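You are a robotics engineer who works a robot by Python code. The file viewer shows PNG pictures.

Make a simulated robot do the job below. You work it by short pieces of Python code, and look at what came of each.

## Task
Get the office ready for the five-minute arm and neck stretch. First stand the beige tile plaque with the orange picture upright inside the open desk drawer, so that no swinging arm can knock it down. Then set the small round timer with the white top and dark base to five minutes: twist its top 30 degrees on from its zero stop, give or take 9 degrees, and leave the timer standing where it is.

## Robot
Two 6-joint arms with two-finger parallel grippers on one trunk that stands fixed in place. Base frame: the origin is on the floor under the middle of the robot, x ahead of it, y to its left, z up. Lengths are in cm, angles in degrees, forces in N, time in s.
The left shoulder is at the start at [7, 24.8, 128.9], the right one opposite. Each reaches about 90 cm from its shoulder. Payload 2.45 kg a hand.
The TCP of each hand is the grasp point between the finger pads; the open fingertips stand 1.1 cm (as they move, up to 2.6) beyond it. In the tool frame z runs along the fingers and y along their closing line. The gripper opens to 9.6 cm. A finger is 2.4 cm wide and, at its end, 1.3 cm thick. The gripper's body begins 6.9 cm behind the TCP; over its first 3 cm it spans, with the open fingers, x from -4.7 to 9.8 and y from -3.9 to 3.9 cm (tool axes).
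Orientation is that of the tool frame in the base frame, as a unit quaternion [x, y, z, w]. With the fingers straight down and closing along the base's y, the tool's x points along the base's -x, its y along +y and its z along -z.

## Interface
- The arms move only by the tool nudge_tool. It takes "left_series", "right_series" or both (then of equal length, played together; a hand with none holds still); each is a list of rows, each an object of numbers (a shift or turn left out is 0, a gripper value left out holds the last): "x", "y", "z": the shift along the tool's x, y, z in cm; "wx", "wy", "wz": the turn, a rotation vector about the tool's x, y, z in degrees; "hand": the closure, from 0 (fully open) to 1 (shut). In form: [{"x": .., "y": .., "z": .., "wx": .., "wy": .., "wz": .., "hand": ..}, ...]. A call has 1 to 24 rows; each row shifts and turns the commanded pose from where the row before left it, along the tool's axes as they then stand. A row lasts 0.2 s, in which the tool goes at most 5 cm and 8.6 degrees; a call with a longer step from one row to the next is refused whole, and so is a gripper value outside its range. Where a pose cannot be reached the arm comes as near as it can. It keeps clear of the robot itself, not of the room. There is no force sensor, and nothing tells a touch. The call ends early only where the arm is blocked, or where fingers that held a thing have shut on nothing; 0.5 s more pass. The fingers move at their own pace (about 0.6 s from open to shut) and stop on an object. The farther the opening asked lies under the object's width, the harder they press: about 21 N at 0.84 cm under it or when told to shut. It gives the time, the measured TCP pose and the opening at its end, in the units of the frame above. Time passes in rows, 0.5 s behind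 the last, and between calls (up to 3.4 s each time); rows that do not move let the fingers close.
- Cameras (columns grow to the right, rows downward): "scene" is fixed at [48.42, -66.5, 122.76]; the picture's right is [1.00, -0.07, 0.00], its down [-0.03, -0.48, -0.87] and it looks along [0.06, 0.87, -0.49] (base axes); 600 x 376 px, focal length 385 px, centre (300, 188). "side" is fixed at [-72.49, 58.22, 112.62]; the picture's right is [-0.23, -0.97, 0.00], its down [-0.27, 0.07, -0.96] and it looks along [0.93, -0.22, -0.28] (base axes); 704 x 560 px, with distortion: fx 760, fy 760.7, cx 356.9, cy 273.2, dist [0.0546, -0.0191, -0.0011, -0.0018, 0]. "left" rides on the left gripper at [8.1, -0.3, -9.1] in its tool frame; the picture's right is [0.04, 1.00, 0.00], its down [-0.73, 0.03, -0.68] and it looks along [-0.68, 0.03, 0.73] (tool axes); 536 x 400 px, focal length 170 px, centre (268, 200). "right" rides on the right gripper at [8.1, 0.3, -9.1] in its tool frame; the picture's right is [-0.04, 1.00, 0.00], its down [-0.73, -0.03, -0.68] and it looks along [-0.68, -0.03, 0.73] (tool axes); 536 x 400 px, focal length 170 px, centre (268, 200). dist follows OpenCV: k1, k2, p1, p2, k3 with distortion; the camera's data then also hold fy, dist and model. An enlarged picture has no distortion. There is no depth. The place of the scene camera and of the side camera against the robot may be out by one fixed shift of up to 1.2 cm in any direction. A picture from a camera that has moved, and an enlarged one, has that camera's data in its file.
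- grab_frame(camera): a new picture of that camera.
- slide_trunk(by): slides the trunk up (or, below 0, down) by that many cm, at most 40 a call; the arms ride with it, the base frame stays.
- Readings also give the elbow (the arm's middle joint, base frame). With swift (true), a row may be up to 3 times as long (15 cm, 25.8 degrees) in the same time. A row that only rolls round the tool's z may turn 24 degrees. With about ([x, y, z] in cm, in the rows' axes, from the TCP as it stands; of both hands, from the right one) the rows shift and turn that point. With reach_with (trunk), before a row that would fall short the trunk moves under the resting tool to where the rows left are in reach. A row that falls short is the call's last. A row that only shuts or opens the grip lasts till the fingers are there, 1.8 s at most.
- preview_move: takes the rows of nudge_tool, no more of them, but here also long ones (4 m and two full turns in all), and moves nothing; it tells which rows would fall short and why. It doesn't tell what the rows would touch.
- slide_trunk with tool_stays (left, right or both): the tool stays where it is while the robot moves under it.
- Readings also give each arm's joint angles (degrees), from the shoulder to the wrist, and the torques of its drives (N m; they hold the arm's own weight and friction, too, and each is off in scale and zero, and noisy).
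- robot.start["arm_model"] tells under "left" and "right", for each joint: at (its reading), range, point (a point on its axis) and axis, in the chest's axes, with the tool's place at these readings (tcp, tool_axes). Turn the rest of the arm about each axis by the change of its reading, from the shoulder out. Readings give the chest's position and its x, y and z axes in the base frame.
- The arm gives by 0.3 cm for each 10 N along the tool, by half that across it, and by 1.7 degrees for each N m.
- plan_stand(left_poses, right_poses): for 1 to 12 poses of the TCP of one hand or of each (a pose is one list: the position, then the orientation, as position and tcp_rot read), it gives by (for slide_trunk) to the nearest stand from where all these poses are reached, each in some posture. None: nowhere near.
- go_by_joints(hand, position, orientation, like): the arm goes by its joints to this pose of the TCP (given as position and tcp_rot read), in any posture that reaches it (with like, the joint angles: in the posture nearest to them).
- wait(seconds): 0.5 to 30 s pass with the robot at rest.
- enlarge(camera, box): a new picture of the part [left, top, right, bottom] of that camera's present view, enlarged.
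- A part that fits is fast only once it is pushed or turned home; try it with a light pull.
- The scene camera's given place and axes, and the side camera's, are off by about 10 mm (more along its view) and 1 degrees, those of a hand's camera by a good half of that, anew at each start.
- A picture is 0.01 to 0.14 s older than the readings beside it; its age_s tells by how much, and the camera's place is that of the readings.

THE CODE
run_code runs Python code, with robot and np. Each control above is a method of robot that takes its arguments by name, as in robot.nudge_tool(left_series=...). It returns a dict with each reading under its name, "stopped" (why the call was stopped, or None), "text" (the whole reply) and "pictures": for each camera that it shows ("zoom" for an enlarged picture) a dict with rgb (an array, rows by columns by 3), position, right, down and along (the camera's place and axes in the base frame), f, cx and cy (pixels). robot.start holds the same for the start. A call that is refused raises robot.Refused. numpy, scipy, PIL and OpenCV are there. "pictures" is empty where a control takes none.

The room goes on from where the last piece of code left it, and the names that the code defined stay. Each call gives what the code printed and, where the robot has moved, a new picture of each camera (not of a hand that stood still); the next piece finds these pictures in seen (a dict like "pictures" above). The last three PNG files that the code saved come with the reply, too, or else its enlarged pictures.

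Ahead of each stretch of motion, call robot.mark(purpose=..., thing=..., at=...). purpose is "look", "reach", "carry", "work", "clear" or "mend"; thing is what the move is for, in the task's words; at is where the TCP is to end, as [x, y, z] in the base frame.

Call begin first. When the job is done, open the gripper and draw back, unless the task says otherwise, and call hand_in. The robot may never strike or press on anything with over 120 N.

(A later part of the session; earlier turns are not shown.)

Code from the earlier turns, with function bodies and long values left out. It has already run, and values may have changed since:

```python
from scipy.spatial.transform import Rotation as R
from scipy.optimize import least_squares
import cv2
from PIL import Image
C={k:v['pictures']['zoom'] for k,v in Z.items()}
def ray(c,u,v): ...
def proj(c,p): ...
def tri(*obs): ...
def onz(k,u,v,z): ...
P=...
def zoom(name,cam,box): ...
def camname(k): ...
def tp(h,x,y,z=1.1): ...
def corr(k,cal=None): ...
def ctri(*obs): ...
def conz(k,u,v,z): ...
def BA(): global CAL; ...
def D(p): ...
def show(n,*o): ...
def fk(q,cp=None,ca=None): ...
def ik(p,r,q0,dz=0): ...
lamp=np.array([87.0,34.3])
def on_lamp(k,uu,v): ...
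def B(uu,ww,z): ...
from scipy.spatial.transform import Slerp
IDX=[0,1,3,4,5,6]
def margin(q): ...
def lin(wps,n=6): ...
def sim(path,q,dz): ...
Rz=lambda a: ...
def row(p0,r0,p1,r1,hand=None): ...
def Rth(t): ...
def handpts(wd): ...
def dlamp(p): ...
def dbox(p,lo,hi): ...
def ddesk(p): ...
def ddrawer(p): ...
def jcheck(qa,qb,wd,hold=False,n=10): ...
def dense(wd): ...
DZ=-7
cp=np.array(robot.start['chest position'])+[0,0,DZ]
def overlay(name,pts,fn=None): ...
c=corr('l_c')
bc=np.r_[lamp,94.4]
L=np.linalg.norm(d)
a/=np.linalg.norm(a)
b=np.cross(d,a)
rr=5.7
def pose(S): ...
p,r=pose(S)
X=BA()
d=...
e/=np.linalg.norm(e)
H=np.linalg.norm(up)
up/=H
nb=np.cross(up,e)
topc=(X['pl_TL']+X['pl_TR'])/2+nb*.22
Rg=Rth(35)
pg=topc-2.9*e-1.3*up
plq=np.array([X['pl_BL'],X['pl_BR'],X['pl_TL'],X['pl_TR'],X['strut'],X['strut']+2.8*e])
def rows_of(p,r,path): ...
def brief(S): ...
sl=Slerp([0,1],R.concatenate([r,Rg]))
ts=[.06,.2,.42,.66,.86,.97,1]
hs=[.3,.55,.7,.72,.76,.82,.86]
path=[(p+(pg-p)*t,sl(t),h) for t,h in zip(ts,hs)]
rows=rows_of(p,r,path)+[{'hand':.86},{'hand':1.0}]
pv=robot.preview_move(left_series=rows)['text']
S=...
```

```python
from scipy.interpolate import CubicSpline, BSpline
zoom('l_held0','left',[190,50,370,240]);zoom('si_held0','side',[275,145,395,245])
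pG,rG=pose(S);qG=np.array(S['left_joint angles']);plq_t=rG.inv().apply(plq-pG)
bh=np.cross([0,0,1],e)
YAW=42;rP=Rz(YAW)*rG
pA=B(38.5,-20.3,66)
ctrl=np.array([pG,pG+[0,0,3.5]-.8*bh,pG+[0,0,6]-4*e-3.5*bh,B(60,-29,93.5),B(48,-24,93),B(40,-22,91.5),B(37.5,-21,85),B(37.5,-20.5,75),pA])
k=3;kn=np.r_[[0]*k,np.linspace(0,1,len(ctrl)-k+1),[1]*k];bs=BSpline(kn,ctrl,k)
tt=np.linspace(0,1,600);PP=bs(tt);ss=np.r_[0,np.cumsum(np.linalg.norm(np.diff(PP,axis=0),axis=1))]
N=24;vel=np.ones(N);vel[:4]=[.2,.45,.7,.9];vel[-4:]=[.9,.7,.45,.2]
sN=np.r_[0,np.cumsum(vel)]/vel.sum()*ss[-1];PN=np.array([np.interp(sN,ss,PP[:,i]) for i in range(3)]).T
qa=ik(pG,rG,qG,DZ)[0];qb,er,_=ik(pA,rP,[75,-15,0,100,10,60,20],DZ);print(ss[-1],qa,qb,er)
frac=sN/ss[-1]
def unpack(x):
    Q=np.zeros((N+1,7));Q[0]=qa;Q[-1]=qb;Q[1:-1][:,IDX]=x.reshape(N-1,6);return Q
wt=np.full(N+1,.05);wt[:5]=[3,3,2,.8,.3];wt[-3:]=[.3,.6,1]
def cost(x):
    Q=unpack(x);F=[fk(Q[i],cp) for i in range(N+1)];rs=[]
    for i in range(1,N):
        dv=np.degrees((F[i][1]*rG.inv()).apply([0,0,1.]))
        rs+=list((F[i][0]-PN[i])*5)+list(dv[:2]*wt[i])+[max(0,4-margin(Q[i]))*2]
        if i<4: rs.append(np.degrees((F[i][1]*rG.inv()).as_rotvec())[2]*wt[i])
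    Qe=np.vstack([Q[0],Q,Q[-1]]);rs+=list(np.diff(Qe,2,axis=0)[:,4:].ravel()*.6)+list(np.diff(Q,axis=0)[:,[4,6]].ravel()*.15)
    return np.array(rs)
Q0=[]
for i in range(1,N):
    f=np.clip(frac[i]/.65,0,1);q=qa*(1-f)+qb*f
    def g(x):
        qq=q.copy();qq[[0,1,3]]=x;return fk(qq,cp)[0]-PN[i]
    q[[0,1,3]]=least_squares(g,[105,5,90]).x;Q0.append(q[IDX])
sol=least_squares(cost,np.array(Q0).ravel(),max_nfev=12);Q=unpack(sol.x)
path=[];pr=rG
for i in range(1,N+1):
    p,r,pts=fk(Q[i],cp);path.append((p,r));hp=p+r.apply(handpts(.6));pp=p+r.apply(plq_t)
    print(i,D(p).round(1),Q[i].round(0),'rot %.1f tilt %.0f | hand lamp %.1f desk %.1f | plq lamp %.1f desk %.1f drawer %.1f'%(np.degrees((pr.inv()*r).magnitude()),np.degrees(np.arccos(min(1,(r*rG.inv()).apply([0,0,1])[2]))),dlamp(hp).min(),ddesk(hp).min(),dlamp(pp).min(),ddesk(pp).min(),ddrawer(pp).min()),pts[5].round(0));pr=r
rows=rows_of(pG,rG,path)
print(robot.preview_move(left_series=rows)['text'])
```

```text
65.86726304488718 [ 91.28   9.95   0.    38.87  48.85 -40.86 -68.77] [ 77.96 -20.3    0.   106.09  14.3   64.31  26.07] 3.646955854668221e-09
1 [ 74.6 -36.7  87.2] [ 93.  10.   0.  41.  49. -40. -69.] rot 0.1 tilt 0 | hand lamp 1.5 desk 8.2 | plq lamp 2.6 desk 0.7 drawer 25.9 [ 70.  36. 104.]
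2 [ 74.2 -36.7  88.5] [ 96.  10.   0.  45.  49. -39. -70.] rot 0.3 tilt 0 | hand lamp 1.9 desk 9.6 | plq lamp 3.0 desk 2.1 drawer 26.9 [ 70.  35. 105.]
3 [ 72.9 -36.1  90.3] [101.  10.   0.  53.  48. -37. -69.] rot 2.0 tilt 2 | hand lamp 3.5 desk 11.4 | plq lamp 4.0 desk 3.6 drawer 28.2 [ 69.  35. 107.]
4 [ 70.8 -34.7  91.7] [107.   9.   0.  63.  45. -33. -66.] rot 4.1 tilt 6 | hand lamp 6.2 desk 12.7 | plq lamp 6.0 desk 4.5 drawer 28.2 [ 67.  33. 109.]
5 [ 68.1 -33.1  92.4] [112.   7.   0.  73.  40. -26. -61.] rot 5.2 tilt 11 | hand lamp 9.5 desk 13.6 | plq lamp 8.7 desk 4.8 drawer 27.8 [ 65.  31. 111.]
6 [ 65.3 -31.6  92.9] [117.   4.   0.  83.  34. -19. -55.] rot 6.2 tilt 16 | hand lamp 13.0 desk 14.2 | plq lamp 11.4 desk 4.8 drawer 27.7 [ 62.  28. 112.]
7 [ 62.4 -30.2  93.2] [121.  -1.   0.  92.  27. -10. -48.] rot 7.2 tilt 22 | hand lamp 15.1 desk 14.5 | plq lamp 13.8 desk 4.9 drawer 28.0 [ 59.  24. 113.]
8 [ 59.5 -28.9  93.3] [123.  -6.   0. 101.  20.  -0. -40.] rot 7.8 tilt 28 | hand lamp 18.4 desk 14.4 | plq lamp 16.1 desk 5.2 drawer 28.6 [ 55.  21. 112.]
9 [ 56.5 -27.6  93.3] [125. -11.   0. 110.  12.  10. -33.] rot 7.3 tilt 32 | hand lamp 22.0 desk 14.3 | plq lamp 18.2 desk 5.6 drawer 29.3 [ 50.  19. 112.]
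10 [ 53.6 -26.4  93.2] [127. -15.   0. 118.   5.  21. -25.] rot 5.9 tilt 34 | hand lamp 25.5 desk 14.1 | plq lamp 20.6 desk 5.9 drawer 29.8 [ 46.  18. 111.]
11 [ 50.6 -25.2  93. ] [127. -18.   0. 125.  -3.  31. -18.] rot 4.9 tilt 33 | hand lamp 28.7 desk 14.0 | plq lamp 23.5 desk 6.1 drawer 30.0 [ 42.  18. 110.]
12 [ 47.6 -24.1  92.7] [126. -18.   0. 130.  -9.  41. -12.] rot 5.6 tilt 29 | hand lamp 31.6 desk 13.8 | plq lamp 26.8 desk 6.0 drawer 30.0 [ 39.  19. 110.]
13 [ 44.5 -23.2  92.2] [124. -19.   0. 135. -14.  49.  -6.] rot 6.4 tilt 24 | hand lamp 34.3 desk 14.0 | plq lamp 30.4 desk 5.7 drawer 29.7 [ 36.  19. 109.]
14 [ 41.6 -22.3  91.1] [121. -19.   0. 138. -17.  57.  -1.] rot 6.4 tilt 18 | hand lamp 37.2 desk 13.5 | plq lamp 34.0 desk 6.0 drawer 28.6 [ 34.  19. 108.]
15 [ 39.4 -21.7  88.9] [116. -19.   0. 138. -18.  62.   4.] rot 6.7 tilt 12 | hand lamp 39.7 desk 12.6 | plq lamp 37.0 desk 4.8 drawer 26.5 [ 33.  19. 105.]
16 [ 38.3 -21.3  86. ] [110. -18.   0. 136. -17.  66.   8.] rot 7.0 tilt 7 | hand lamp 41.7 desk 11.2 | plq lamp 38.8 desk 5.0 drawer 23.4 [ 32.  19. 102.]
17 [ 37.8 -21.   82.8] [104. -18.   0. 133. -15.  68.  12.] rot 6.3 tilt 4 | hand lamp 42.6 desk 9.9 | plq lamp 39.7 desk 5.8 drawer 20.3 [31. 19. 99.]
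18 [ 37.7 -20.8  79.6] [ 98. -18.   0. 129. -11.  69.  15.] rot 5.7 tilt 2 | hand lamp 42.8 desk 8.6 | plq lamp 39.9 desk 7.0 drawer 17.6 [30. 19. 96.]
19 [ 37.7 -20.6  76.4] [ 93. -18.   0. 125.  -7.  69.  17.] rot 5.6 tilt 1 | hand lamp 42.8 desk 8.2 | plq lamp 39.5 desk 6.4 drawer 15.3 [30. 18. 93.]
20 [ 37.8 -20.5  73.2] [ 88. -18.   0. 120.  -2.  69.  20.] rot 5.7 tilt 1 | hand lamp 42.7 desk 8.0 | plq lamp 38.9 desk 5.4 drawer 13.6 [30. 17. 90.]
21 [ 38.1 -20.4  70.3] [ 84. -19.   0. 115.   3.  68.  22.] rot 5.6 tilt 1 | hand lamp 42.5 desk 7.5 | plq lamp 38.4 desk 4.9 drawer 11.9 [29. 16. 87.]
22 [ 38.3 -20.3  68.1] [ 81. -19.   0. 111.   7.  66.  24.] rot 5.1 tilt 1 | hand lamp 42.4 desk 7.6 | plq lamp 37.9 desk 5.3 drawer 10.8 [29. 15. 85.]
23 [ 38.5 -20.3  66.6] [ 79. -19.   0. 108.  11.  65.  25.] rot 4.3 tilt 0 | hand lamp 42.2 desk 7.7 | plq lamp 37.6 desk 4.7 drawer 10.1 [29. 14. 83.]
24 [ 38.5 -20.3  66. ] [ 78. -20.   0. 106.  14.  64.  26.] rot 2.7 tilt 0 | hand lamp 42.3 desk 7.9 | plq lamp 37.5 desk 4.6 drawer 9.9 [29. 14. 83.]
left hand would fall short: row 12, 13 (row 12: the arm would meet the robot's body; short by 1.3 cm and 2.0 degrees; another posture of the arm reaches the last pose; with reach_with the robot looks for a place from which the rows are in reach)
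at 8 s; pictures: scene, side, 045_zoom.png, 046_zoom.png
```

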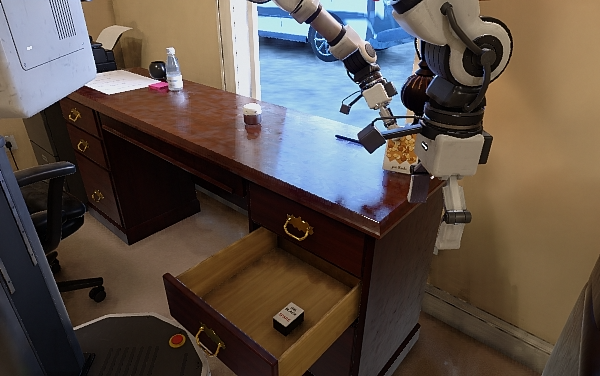

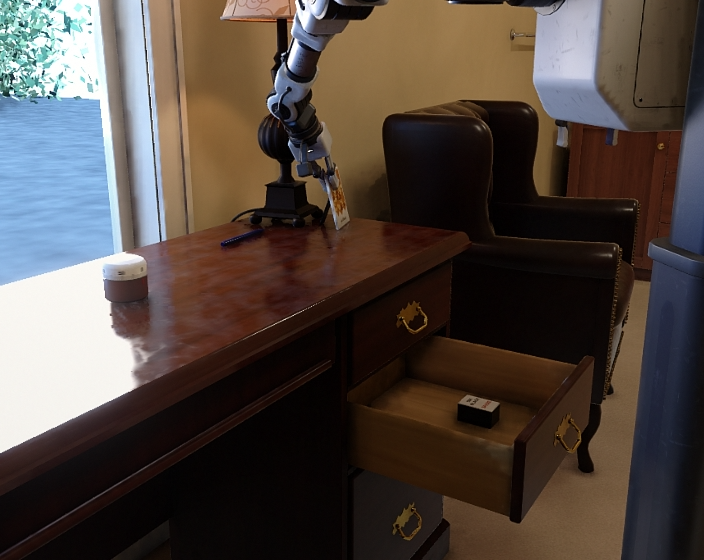

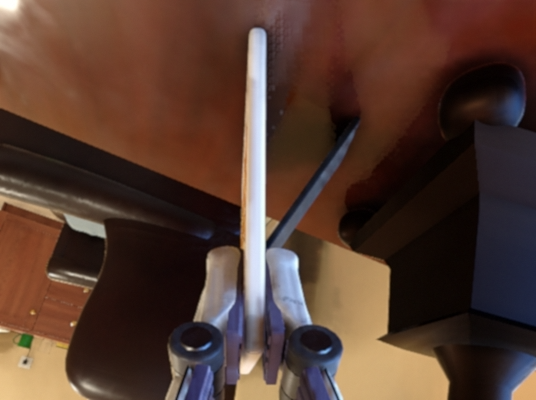

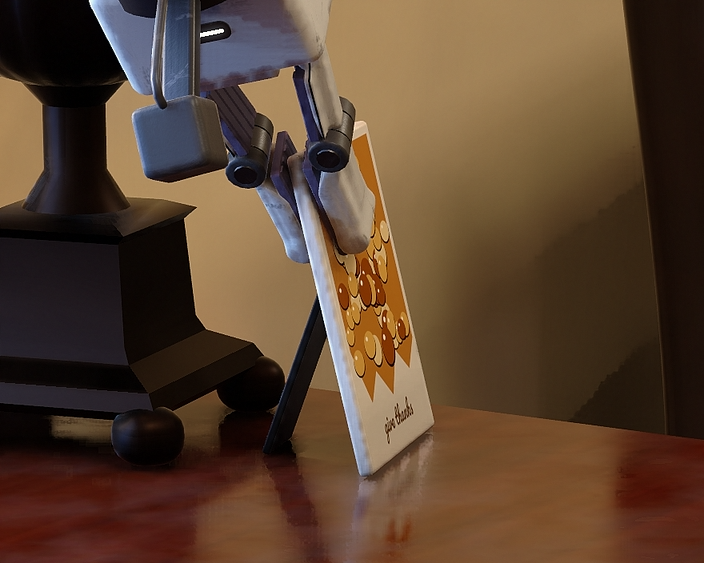

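```python
def spl(ctrl,N,ramp=(.2,.45,.7,.9),rout=None):
    ctrl=np.array(ctrl);k=min(3,len(ctrl)-1);kn=np.r_[[0]*k,np.linspace(0,1,len(ctrl)-k+1),[1]*k];PP=BSpline(kn,ctrl,k)(np.linspace(0,1,600))
    ss=np.r_[0,np.cumsum(np.linalg.norm(np.diff(PP,axis=0),axis=1))];rout=ramp[::-1] if rout is None else rout
    vel=np.ones(N);vel[:len(ramp)]=ramp;vel[-len(rout):]=rout;sN=np.r_[0,np.cumsum(vel)]/vel.sum()*ss[-1]
    return np.array([np.interp(sN,ss,PP[:,i]) for i in range(3)]).T,sN/ss[-1]
PN,frac=spl([pG,pG+[0,0,3.5]-.8*bh,pG+[0,0,6]-4*e-3*bh,B(60,-26.5,93),B(48,-20.5,92.3),B(40.5,-19,90.5),B(38,-18.5,84),B(37.5,-19,75),pA],N)
cost0=cost
def cost2(x):
    Q=unpack(x);lim=np.interp(Q[:,0],[80,110],[-21,-13]);return np.r_[cost0(x),np.maximum(lim-Q[:,1],0)*3]
sol=least_squares(cost2,sol.x,max_nfev=12);Q=unpack(sol.x)
path=[];pr=rG
for i in range(1,N+1):
    p,r,pts=fk(Q[i],cp);path.append((p,r));hp=p+r.apply(handpts(.6));pp=p+r.apply(plq_t)
    print(i,D(p).round(1),Q[i].round(0),'rot %.1f tilt %.0f | hand lamp %.1f desk %.1f | plq lamp %.1f desk %.1f drawer %.1f'%(np.degrees((pr.inv()*r).magnitude()),np.degrees(np.arccos(min(1,(r*rG.inv()).apply([0,0,1])[2]))),dlamp(hp).min(),ddesk(hp).min(),dlamp(pp).min(),ddesk(pp).min(),ddrawer(pp).min()),pts[5].round(0));pr=r
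rows=rows_of(pG,rG,path)
print(robot.preview_move(left_series=rows)['text'])
```

```text
1 [ 74.6 -36.7  87.2] [ 93.  10.   0.  41.  49. -40. -69.] rot 0.1 tilt 0 | hand lamp 1.5 desk 8.2 | plq lamp 2.6 desk 0.7 drawer 25.9 [ 70.  36. 104.]
2 [ 74.2 -36.7  88.6] [ 96.  10.   0.  45.  49. -39. -70.] rot 0.3 tilt 0 | hand lamp 1.9 desk 9.6 | plq lamp 3.0 desk 2.1 drawer 26.9 [ 70.  35. 105.]
3 [ 73.  -35.9  90.3] [101.  10.   0.  53.  48. -37. -69.] rot 1.9 tilt 2 | hand lamp 3.4 desk 11.4 | plq lamp 3.9 desk 3.7 drawer 28.2 [ 69.  35. 107.]
4 [ 71.  -34.3  91.6] [107.   9.   0.  63.  45. -33. -67.] rot 4.0 tilt 6 | hand lamp 6.2 desk 12.7 | plq lamp 5.8 desk 4.5 drawer 28.3 [ 67.  34. 109.]
5 [ 68.5 -32.4  92.3] [112.   8.   0.  73.  40. -27. -62.] rot 5.0 tilt 10 | hand lamp 9.4 desk 13.4 | plq lamp 8.6 desk 4.7 drawer 27.9 [ 65.  32. 111.]
6 [ 65.8 -30.5  92.6] [117.   6.   0.  83.  35. -20. -56.] rot 5.7 tilt 15 | hand lamp 12.7 desk 13.9 | plq lamp 11.2 desk 4.6 drawer 27.8 [ 62.  29. 112.]
7 [ 63.2 -28.8  92.8] [120.   3.   0.  92.  28. -12. -50.] rot 6.4 tilt 20 | hand lamp 15.0 desk 14.2 | plq lamp 13.9 desk 4.5 drawer 28.1 [ 59.  27. 112.]
8 [ 60.4 -27.1  92.8] [123.  -2.   0. 101.  21.  -3. -43.] rot 6.8 tilt 26 | hand lamp 17.8 desk 14.0 | plq lamp 16.7 desk 4.6 drawer 28.8 [ 55.  24. 112.]
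9 [ 57.6 -25.5  92.8] [125.  -6.   0. 109.  14.   7. -35.] rot 6.4 tilt 30 | hand lamp 21.3 desk 13.9 | plq lamp 19.1 desk 4.8 drawer 29.5 [ 51.  22. 112.]
10 [ 54.8 -24.   92.6] [126. -10.   0. 118.   6.  17. -28.] rot 5.2 tilt 32 | hand lamp 25.0 desk 13.7 | plq lamp 21.5 desk 5.0 drawer 30.2 [ 47.  20. 111.]
11 [ 51.9 -22.6  92.4] [127. -12.   0. 125.  -1.  27. -21.] rot 4.1 tilt 31 | hand lamp 28.4 desk 13.4 | plq lamp 24.2 desk 5.0 drawer 29.6 [ 43.  20. 111.]
12 [ 48.9 -21.3  92.1] [126. -12.   0. 131.  -7.  36. -15.] rot 4.7 tilt 27 | hand lamp 31.4 desk 13.2 | plq lamp 27.3 desk 4.9 drawer 28.9 [ 39.  21. 110.]
13 [ 45.9 -20.3  91.6] [124. -12.   0. 136. -13.  45.  -9.] rot 5.8 tilt 22 | hand lamp 34.1 desk 13.2 | plq lamp 30.7 desk 4.6 drawer 28.1 [ 36.  21. 109.]
14 [ 42.9 -19.5  90.7] [121. -13.   0. 139. -16.  53.  -4.] rot 6.0 tilt 16 | hand lamp 36.9 desk 12.7 | plq lamp 34.2 desk 4.8 drawer 27.0 [ 34.  21. 108.]
15 [ 40.5 -19.   88.8] [116. -13.   0. 140. -18.  59.   1.] rot 6.1 tilt 10 | hand lamp 39.5 desk 11.9 | plq lamp 37.3 desk 3.8 drawer 25.1 [ 32.  21. 106.]
16 [ 39.  -18.7  85.9] [110. -13.   0. 138. -18.  63.   5.] rot 6.2 tilt 5 | hand lamp 41.7 desk 10.7 | plq lamp 39.3 desk 4.5 drawer 22.6 [ 31.  21. 103.]
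17 [ 38.3 -18.7  82.8] [104. -14.   0. 135. -16.  66.   9.] rot 5.5 tilt 2 | hand lamp 42.9 desk 9.4 | plq lamp 40.2 desk 5.6 drawer 20.0 [ 30.  21. 100.]
18 [ 37.9 -18.8  79.6] [ 98. -15.   0. 131. -13.  68.  13.] rot 5.0 tilt 1 | hand lamp 43.2 desk 8.3 | plq lamp 40.1 desk 7.1 drawer 17.5 [30. 20. 96.]
19 [ 37.8 -19.   76.4] [ 93. -16.   0. 126.  -8.  69.  16.] rot 5.1 tilt 1 | hand lamp 43.2 desk 8.1 | plq lamp 39.7 desk 6.2 drawer 14.9 [30. 19. 93.]
20 [ 37.9 -19.4  73.2] [ 88. -17.   0. 121.  -3.  68.  19.] rot 5.5 tilt 1 | hand lamp 43.0 desk 7.9 | plq lamp 39.1 desk 5.4 drawer 12.7 [29. 18. 90.]
21 [ 38.1 -19.7  70.3] [ 84. -18.   0. 116.   2.  67.  21.] rot 5.6 tilt 1 | hand lamp 42.8 desk 7.5 | plq lamp 38.5 desk 4.9 drawer 11.2 [29. 17. 87.]
22 [ 38.3 -20.   68.1] [ 81. -19.   0. 111.   7.  66.  23.] rot 5.2 tilt 0 | hand lamp 42.5 desk 7.6 | plq lamp 38.0 desk 5.3 drawer 10.4 [29. 15. 85.]
23 [ 38.5 -20.2  66.6] [ 79. -19.   0. 108.  11.  65.  25.] rot 4.5 tilt 0 | hand lamp 42.3 desk 7.7 | plq lamp 37.6 desk 4.8 drawer 10.0 [29. 14. 83.]
24 [ 38.5 -20.3  66. ] [ 78. -20.   0. 106.  14.  64.  26.] rot 2.8 tilt 0 | hand lamp 42.3 desk 7.9 | plq lamp 37.5 desk 4.6 drawer 9.9 [29. 14. 83.]
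left hand would fall short: row 9, 10, 11, 12, 13, 14, 19, 20, 21, 22, 23 (row 9: the arm can't take that pose from this posture; short by 2.7 cm and 5.0 degrees; another posture of the arm reaches the last pose; with reach_with the robot looks for a place from which the rows are in reach)
at 8 s; pictures: scene, side
```

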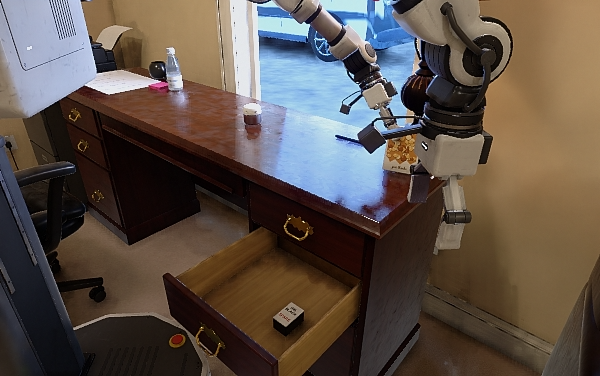

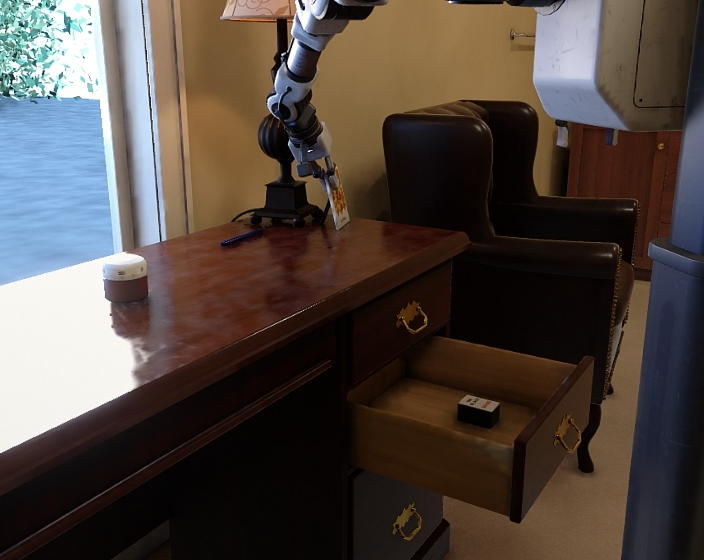

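```python
samples=[([152.3,70.2,0,130.5,84.9,56.7,-133.1],[36.0,43.6,100.71],[0,1,-.001,0],[.46,.15,128.87],[[1,0,-.0037],[0,1,-.0014],[.0037,.0014,1]]),
([106.5,15.9,0,65.2,55.5,-34.2,-85.8],[74.19,30.66,90.86],[.199,.927,-.174,.265],[.61,.13,121.78],[[1,0,-.0051],[0,1,-.0006],[.0051,.0006,1]]),
(S['left_joint angles'],S['left_position'],S['left_tcp_rot'],S['chest position'],S['chest axes'])]
for q,p,qt,c_,a_ in samples:
    a,b,_=fk(q,c_,a_);print(a-p,np.degrees((b*R.from_quat(qt).inv()).as_rotvec()))
for i,j in ((4,14),(5,13),(6,12)):
    print(i,j);jcheck(Q[i],Q[j],.6,True,4)
```

```text
[-0.42 -0.26  0.07] [ 0.09 -0.06 -0.06]
[-0.47 -0.1   0.22] [-0.   -0.26 -0.08]
[-0.38 -0.06  0.19] [ 0.08 -0.18  0.07]
4 14
0.0 [74.46 25.92 91.62] [ 70.98 -34.32] hand lamp 6.2 desk 12.7 drawer 36.7 wrist lamp 10.9 desk 33.1 | plq lamp 5.8 desk 4.5 drawer 28.3 tilt 6
0.2 [67.36 25.72 86.71] [ 65.82 -29.44] hand lamp 12.6 desk 8.1 drawer 32.3 wrist lamp 18.3 desk 30.0 | plq lamp 11.3 desk 0.0 drawer 23.1 tilt 20
0.5 [60.56 24.68 85.71] [ 60.28 -25.37] hand lamp 20.0 desk 6.8 drawer 32.5 wrist lamp 26.6 desk 28.6 | plq lamp 17.3 desk 0.0 drawer 23.8 tilt 28
0.8 [53.32 21.47 87.19] [ 52.89 -22.52] hand lamp 27.8 desk 8.3 drawer 32.8 wrist lamp 35.1 desk 29.2 | plq lamp 23.8 desk 0.0 drawer 24.6 tilt 27
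1.0 [44.14 16.57 90.71] [ 42.93 -19.5 ] hand lamp 36.9 desk 12.7 drawer 35.2 wrist lamp 43.4 desk 33.2 | plq lamp 34.2 desk 4.8 drawer 27.0 tilt 16
5 13
0.0 [71.32 25.51 92.3 ] [ 68.47 -32.39] hand lamp 9.4 desk 13.4 drawer 37.2 wrist lamp 12.1 desk 34.6 | plq lamp 8.6 desk 4.7 drawer 27.9 tilt 10
0.2 [65.4  25.35 89.01] [ 64.18 -28.32] hand lamp 14.9 desk 10.3 drawer 34.7 wrist lamp 18.8 desk 32.4 | plq lamp 13.4 desk 0.7 drawer 25.2 tilt 22
0.5 [59.86 24.47 88.34] [ 59.63 -25.02] hand lamp 20.8 desk 9.5 drawer 34.8 wrist lamp 26.1 desk 31.3 | plq lamp 17.9 desk 0.3 drawer 26.0 tilt 28
0.8 [54.01 22.   89.37] [ 53.75 -22.63] hand lamp 27.1 desk 10.4 drawer 34.7 wrist lamp 33.6 desk 31.5 | plq lamp 23.0 desk 1.9 drawer 26.7 tilt 28
1.0 [46.8  18.13 91.65] [ 45.91 -20.27] hand lamp 34.1 desk 13.2 drawer 36.2 wrist lamp 40.9 desk 33.9 | plq lamp 30.7 desk 4.6 drawer 28.1 tilt 22
6 12
0.0 [68.16 24.96 92.64] [ 65.85 -30.54] hand lamp 12.7 desk 13.9 drawer 37.6 wrist lamp 14.4 desk 35.6 | plq lamp 11.2 desk 4.6 drawer 27.8 tilt 15
0.2 [63.65 24.69 90.74] [ 62.47 -27.55] hand lamp 17.2 desk 12.0 drawer 36.5 wrist lamp 20.1 desk 34.1 | plq lamp 15.1 desk 2.4 drawer 26.8 tilt 23
0.5 [59.38 23.9  90.32] [ 58.89 -25.08] hand lamp 21.6 desk 11.4 drawer 36.6 wrist lamp 26.1 desk 33.2 | plq lamp 18.4 desk 2.3 drawer 27.6 tilt 29
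0.8 [54.91 22.17 90.88] [ 54.5  -23.15] hand lamp 26.1 desk 11.9 drawer 36.3 wrist lamp 32.1 desk 33.1 | plq lamp 22.1 desk 3.3 drawer 28.3 tilt 30
1.0 [49.66 19.52 92.14] [ 48.92 -21.31] hand lamp 31.4 desk 13.2 drawer 36.8 wrist lamp 38.0 desk 34.3 | plq lamp 27.3 desk 4.9 drawer 28.9 tilt 27
at 8 s; pictures: none, as the robot has not moved
```

```python
fk_raw=fk
CH={'p':np.array([.6,.12,121.78]),'a':[[1,0,-.005],[0,1,-.0007],[.005,.0007,1]]}
def fk(q,cp=None,ca=None): return fk_raw(q,CH['p']+[.42,.12,-.17],CH['a'])
qa=ik(pG,rG,qG)[0];qb=ik(pA,rP,qb)[0];print(qa,qG,qb)
def cost3(x):
    Q=unpack(x);return np.r_[cost2(x),Q[8,5]*2,(Q[9,4]-Q[7,4])*.25]
sol=least_squares(cost3,sol.x,max_nfev=12);Q=unpack(sol.x)
path=[];pr=rG
for i in range(1,N+1):
    p,r,pts=fk(Q[i]);path.append((p,r));hp=p+r.apply(handpts(.6));pp=p+r.apply(plq_t)
    print(i,D(p).round(1),Q[i].round(0),'rot %.1f tilt %.0f | hand lamp %.1f desk %.1f | plq lamp %.1f desk %.1f'%(np.degrees((pr.inv()*r).magnitude()),np.degrees(np.arccos(min(1,(r*rG.inv()).apply([0,0,1])[2]))),dlamp(hp).min(),ddesk(hp).min(),dlamp(pp).min(),ddesk(pp).min()));pr=r
rows=rows_of(pG,rG,path)
for dw in (0,-1,-.5,.5,1):
    rr=[dict(x) for x in rows];rr[0]['wx']+=dw
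    print(dw,robot.preview_move(left_series=rr)['text'][:170])
```

```text
[ 93.22  10.05   0.    42.8   50.37 -39.42 -71.13] [ 93.4  10.1   0.   43.2  50.7 -39.1 -71.6] [ 78.1  -20.91   0.   107.12  14.64  65.21  26.58]
1 [ 74.6 -36.7  87.2] [ 94.  10.   0.  44.  51. -39. -72.] rot 0.1 tilt 0 | hand lamp 1.5 desk 8.2 | plq lamp 2.6 desk 0.7
2 [ 74.2 -36.7  88.6] [ 97.  10.   0.  48.  50. -38. -72.] rot 0.4 tilt 0 | hand lamp 1.9 desk 9.6 | plq lamp 3.0 desk 2.1
3 [ 73.  -35.9  90.3] [102.  10.   0.  55.  48. -36. -71.] rot 2.1 tilt 2 | hand lamp 3.4 desk 11.4 | plq lamp 3.8 desk 3.6
4 [ 71.  -34.3  91.6] [108.   9.   0.  65.  44. -32. -67.] rot 4.2 tilt 6 | hand lamp 6.2 desk 12.7 | plq lamp 5.7 desk 4.4
5 [ 68.5 -32.4  92.3] [113.   8.   0.  75.  39. -26. -62.] rot 5.4 tilt 11 | hand lamp 9.4 desk 13.4 | plq lamp 8.4 desk 4.6
6 [ 65.8 -30.5  92.6] [118.   5.   0.  85.  33. -18. -56.] rot 6.1 tilt 17 | hand lamp 12.8 desk 13.9 | plq lamp 11.1 desk 4.5
7 [ 63.2 -28.8  92.8] [121.   2.   0.  94.  27.  -9. -49.] rot 6.4 tilt 22 | hand lamp 15.2 desk 14.1 | plq lamp 13.8 desk 4.5
8 [ 60.4 -27.1  92.8] [124.  -3.   0. 103.  21.  -0. -42.] rot 5.9 tilt 27 | hand lamp 18.1 desk 14.0 | plq lamp 16.5 desk 4.7
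9 [ 57.6 -25.5  92.8] [126.  -7.   0. 111.  15.  10. -35.] rot 5.5 tilt 30 | hand lamp 21.6 desk 13.8 | plq lamp 18.9 desk 4.9
10 [ 54.8 -24.   92.6] [127. -11.   0. 119.   8.  19. -28.] rot 5.0 tilt 33 | hand lamp 25.2 desk 13.6 | plq lamp 21.4 desk 5.1
11 [ 51.9 -22.6  92.4] [127. -13.   0. 126.   0.  28. -21.] rot 4.2 tilt 32 | hand lamp 28.5 desk 13.4 | plq lamp 24.1 desk 5.1
12 [ 48.9 -21.3  92.1] [127. -13.   0. 132.  -7.  37. -15.] rot 4.9 tilt 28 | hand lamp 31.4 desk 13.2 | plq lamp 27.3 desk 4.9
13 [ 45.9 -20.3  91.6] [125. -13.   0. 137. -13.  45.  -9.] rot 5.9 tilt 22 | hand lamp 34.1 desk 13.2 | plq lamp 30.8 desk 4.5
14 [ 42.9 -19.5  90.7] [122. -13.   0. 140. -18.  51.  -3.] rot 6.0 tilt 16 | hand lamp 36.7 desk 12.7 | plq lamp 34.4 desk 4.9
15 [ 40.5 -19.   88.7] [118. -13.   0. 140. -20.  57.   1.] rot 6.1 tilt 10 | hand lamp 39.1 desk 11.9 | plq lamp 37.5 desk 3.8
16 [ 39.  -18.7  85.9] [111. -13.   0. 139. -20.  61.   5.] rot 6.2 tilt 6 | hand lamp 41.3 desk 10.7 | plq lamp 39.6 desk 4.8
17 [ 38.3 -18.7  82.8] [105. -13.   0. 136. -18.  64.   9.] rot 5.7 tilt 3 | hand lamp 42.5 desk 9.4 | plq lamp 40.4 desk 5.8
18 [ 37.9 -18.8  79.6] [100. -14.   0. 132. -14.  66.  13.] rot 5.2 tilt 3 | hand lamp 43.2 desk 8.4 | plq lamp 40.2 desk 7.4
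19 [ 37.8 -19.   76.4] [ 94. -16.   0. 127. -10.  67.  16.] rot 5.3 tilt 3 | hand lamp 43.3 desk 8.2 | plq lamp 39.8 desk 6.3
20 [ 37.9 -19.4  73.2] [ 89. -17.   0. 122.  -5.  68.  19.] rot 5.7 tilt 2 | hand lamp 43.1 desk 7.7 | plq lamp 39.2 desk 5.5
21 [ 38.1 -19.7  70.3] [ 85. -18.   0. 117.   1.  68.  21.] rot 5.8 tilt 2 | hand lamp 42.8 desk 7.3 | plq lamp 38.6 desk 5.0
22 [ 38.3 -20.   68.1] [ 81. -19.   0. 112.   6.  67.  24.] rot 5.5 tilt 1 | hand lamp 42.5 desk 7.4 | plq lamp 38.0 desk 5.3
23 [ 38.5 -20.2  66.6] [ 79. -20.   0. 109.  11.  66.  25.] rot 4.9 tilt 0 | hand lamp 42.3 desk 7.6 | plq lamp 37.6 desk 4.7
24 [ 38.5 -20.3  66. ] [ 78. -21.   0. 107.  15.  65.  27.] rot 3.2 tilt 0 | hand lamp 42.3 desk 7.9 | plq lamp 37.5 desk 4.6
0 every row is in reach
-1 left hand would fall short: row 8 (row 8: the arm can't take that pose from this posture; short by 0.5 cm and 1.0 degrees; another posture of the arm reaches the last pos
-0.5 every row is in reach
0.5 every row is in reach
1 left hand would fall short: row 9, 10, 11, 12, 13, 20, 21, 22, 23, 24 (row 9: the arm can't take that pose from this posture; short by 3.1 cm and 5.0 degrees; another pos
at 8 s; pictures: scene, side
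```

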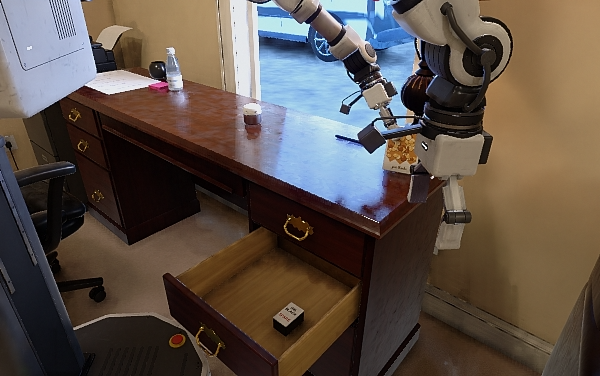

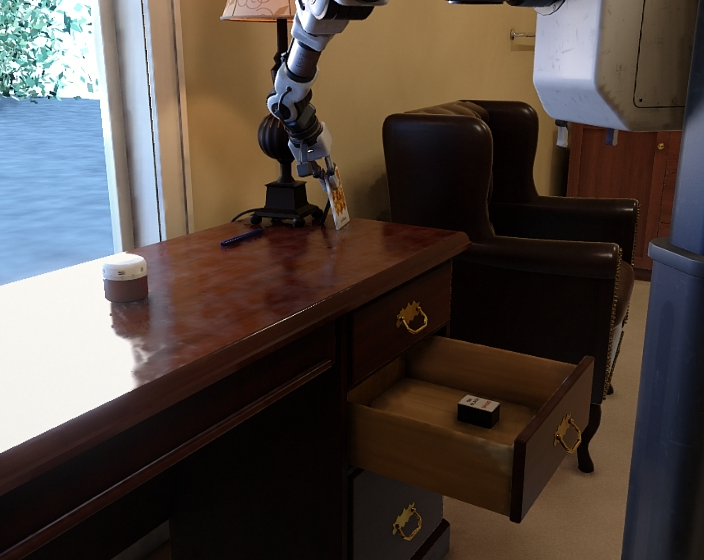

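```python
fl=np.mean([ctri(('sc_d',323,291),('si_d',425,270))[0][2],ctri(('sc_d',297,272),('si_d',405,292))[0][2]]);print('floor',fl)
pP=B(39.6,-20.6,pG[2]-76.22+fl)
pv=robot.preview_move(left_series=rows_of(pG,rG,path[:22]+[path[23],(pP,rP)]))['text'];print(pv)
if 'short' not in pv:
    robot.mark(purpose='carry',thing='beige tile plaque',at=[float(v) for v in pP])
    S=robot.nudge_tool(left_series=rows);brief(S);print(path[-1][0],path[-1][1].as_quat())
```

```text
floor 43.5582963042476
every row is in reach
stopped None
time_s 12.9
left_position [41.56, 12.64, 66.09]
left_tcp_rot [-0.148, 0.938, -0.072, 0.306]
left_width 0.57
left_joint angles [78.2, -21.0, 0.0, 106.9, 14.5, 64.9, 26.6]
left_joint torques [11.52, -0.98, -0.06, 1.87, 0.1, 0.86, -0.06]
chest position [0.56, -0.06, 121.86]
[41.58 12.87 66.  ] [-0.15  0.94 -0.07  0.31]
at 13 s; pictures: scene, left, side
```

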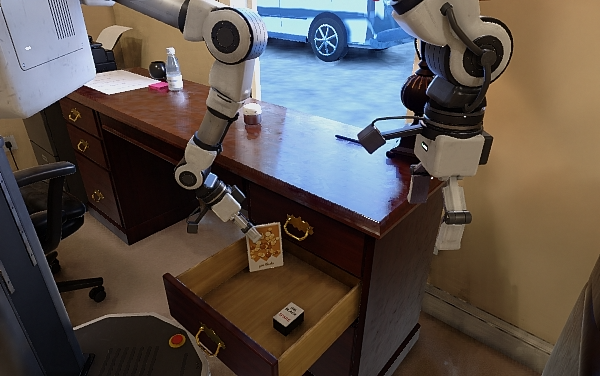

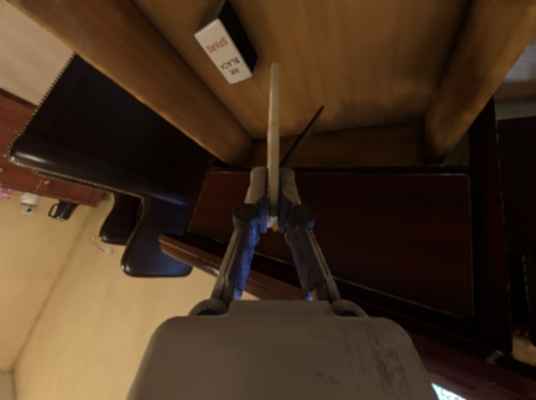

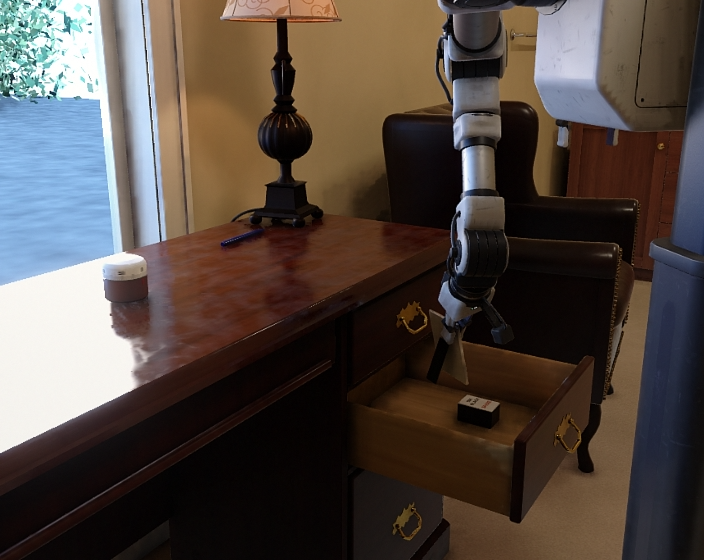

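```python
p,r=pose(S);pp=list(p+r.apply(plq_t));camp=list(p+r.apply([[8.85,s*1.6,-8.15] for s in(1,-1)]+[[10.7,s*1.6,-10] for s in (1,-1)]))
zoom('l_held1','left',[190,50,370,240]);overlay('l_held1',pp)
zoom('sc_h1','scene',[165,190,345,345]);overlay('sc_h1',pp+camp)
zoom('si_h1','side',[395,290,545,435]);overlay('si_h1',pp+camp)
```

```text
at 13 s; pictures: l_held1.png, sc_h1.png, si_h1.png
```

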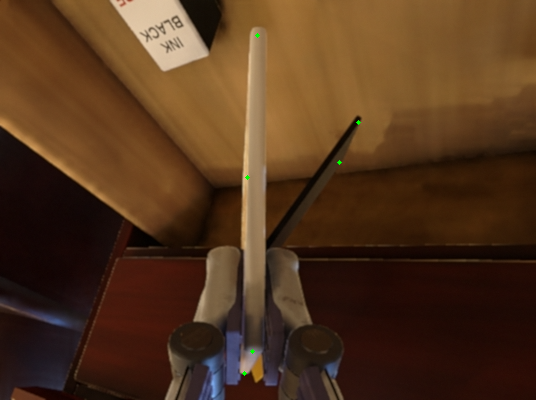

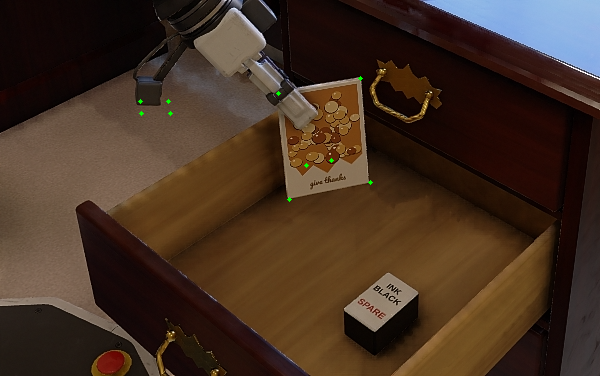

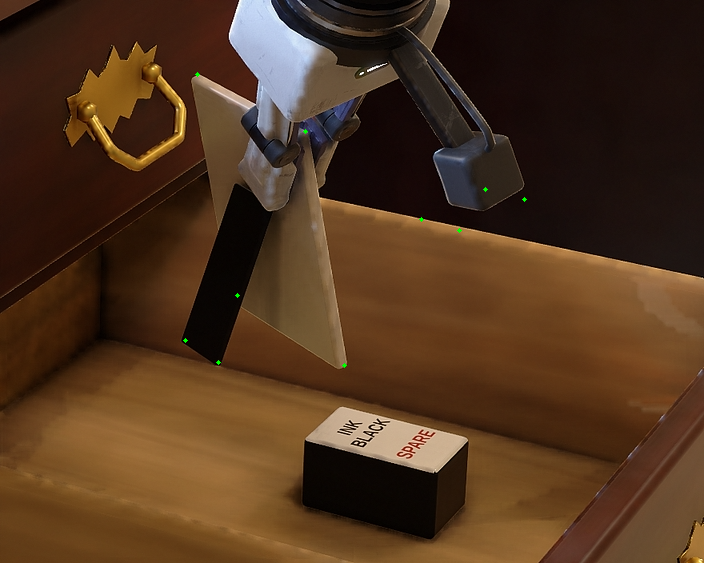

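```python
ink=[X[k] for k in ('ink2','ink_a','ink_c','ink_d')];ink+=[np.r_[q[:2],fl] for q in ink]
zoom('l_i','left',[175,0,285,92]);overlay('l_i',ink)
zoom('sc_i','scene',[255,295,325,342]);overlay('sc_i',ink)
zoom('si_i','side',[440,380,520,440]);overlay('si_i',ink)
```

```text
at 13 s; pictures: l_i.png, sc_i.png, si_i.png
```

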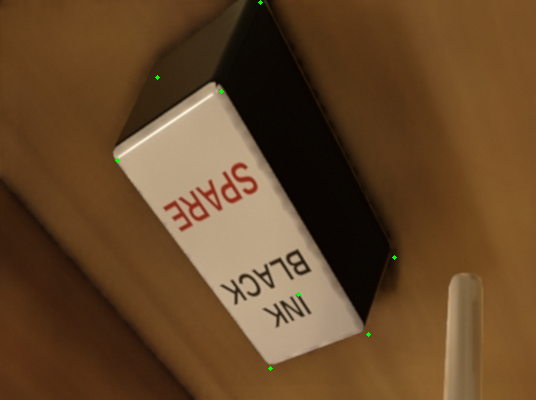

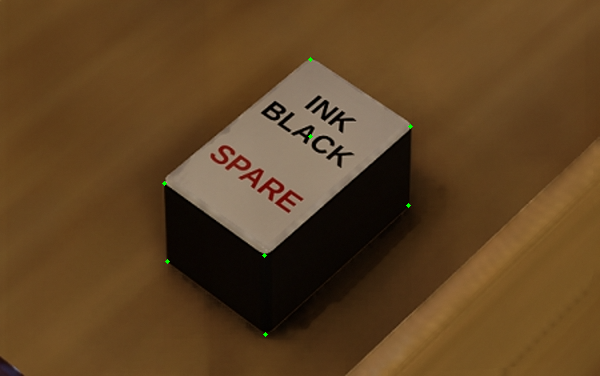

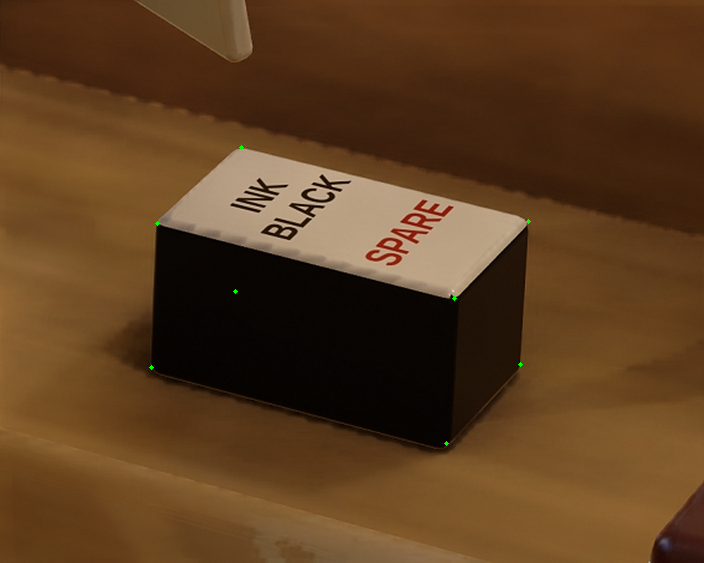

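```python
p,r=pose(S);pP=B(39.2,-20.2,53.78)
PN,fr=spl([p,np.r_[pP[:2],60],np.r_[pP[:2],57],pP],9,ramp=(.35,.75),rout=(.75,.45,.2,.08))
sl=Slerp([0,1],R.concatenate([r,rP]))
rows=rows_of(p,r,[(PN[i],sl(min(1,fr[i]))) for i in range(1,len(PN))])
robot.mark(purpose='carry',thing='beige tile plaque',at=[float(v) for v in pP])
S=robot.nudge_tool(left_series=rows);brief(S);print(pP,np.degrees((pose(S)[1]*rP.inv()).as_rotvec()))
p,r=pose(S);pp=list(p+r.apply(plq_t));print(np.array(pp))
zoom('l_held2','left',[190,50,370,240]);overlay('l_held2',pp)
zoom('sc_h2','scene',[195,225,325,320]);overlay('sc_h2',pp)
```

```text
stopped None
time_s 15.1
left_position [42.14, 13.4, 53.92]
left_tcp_rot [-0.152, 0.935, -0.073, 0.312]
left_width 0.57
left_joint angles [59.5, -13.2, 0.0, 78.9, 11.8, 57.2, 17.7]
left_joint torques [9.44, -2.27, -0.15, 1.6, 0.14, 0.26, 0.03]
chest position [0.53, -0.05, 121.87]
[42.   13.43 53.78] [-0.34 -0.55  0.34]
[[41.69 10.68 43.59]
 [50.08 12.86 43.76]
 [40.9  13.28 55.16]
 [49.17 15.47 55.31]
 [43.22 16.1  43.6 ]
 [45.93 16.81 43.62]]
at 15 s; pictures: scene, left, side, l_held2.png, sc_h2.png
```

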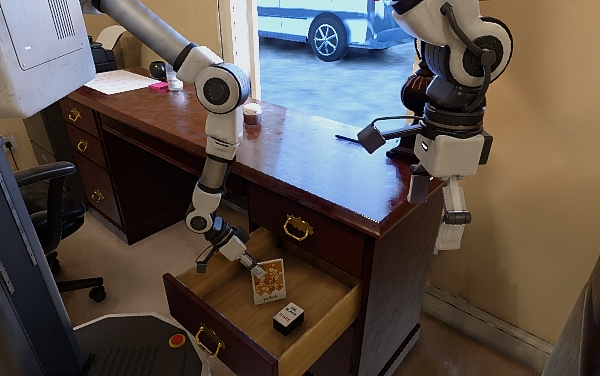

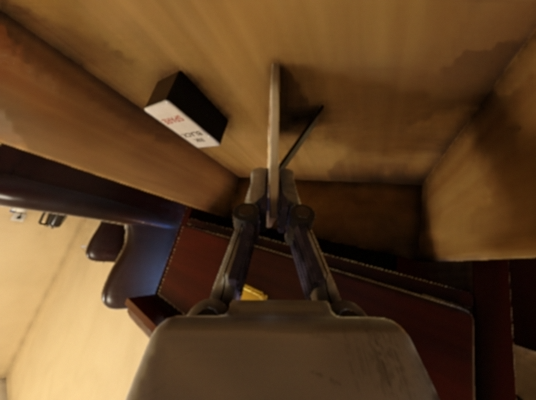

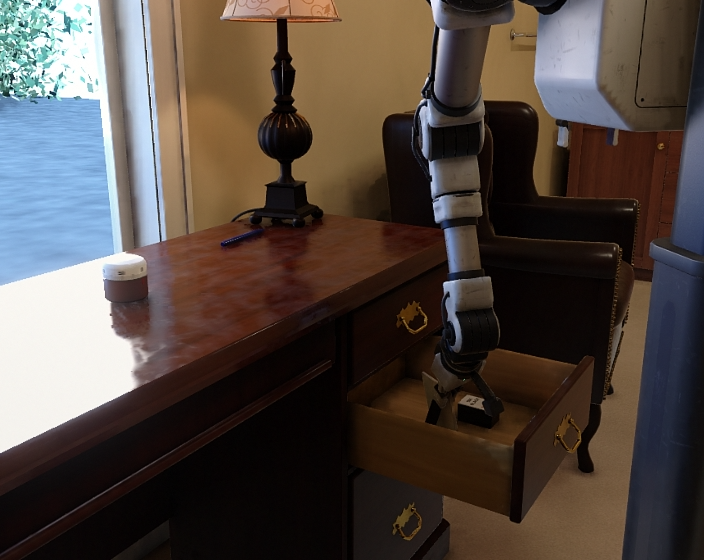

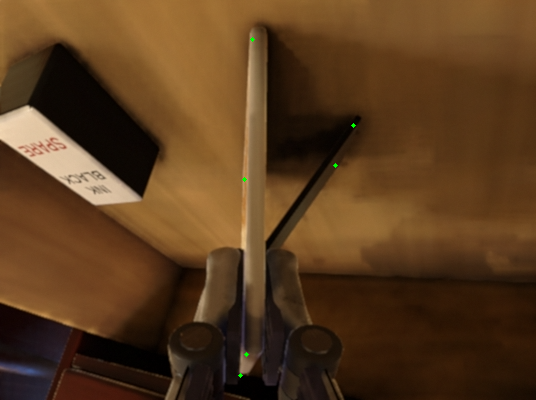

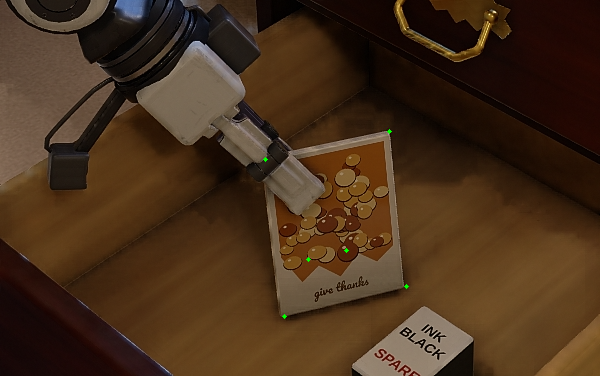

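```python
p,r=pose(S);upP=Rz(YAW).apply(up);eP=Rz(YAW).apply(e)
pC=B(37.5,-15.5,67)
PN,fr=spl([p,p+4*upP-.3*eP,p+8*upP-1.2*eP,pC],7,ramp=(.3,.7),rout=(.8,.4))
rows=[{'hand':.85},{'hand':.7},{'hand':.6}]+rows_of(p,r,[(PN[i],r,h) for i,h in zip(range(1,8),(.55,.5,.45,.35,.25,.15,.1))])
for q in PN: print(D(q),ddrawer(q+r.apply(dense(5))).min().round(1),ddesk(q+r.apply(dense(8.6))).min().round(1))
robot.mark(purpose='clear',thing='beige tile plaque',at=[float(v) for v in pC])
S=robot.nudge_tool(left_series=rows);brief(S)
zoom('sc_h3','scene',[195,225,325,320]);overlay('sc_h3',pp)
```

```text
[ 39.27 -20.32  53.92] 2.2 7.1
[ 39.3  -20.13  54.71] 2.4 6.7
[ 39.32 -19.65  56.56] 3.8 5.9
[ 39.16 -18.85  59.15] 5.9 5.7
[ 38.82 -17.92  61.69] 7.2 6.1
[ 38.3  -16.87  64.15] 8.1 6.6
[ 37.78 -15.97  66.06] 9.2 7.1
[ 37.5 -15.5  67. ] 9.8 7.4
stopped None
time_s 18.9
left_position [37.62, 15.58, 66.79]
left_tcp_rot [-0.151, 0.936, -0.071, 0.309]
left_width 8.64
left_joint angles [75.5, -17.3, 0.0, 113.3, 11.8, 74.4, 26.8]
left_joint torques [10.81, -1.11, -0.1, 3.21, 0.06, 0.75, 0.0]
chest position [0.55, -0.05, 121.86]
at 19 s; pictures: scene, left, side, sc_h3.png
```

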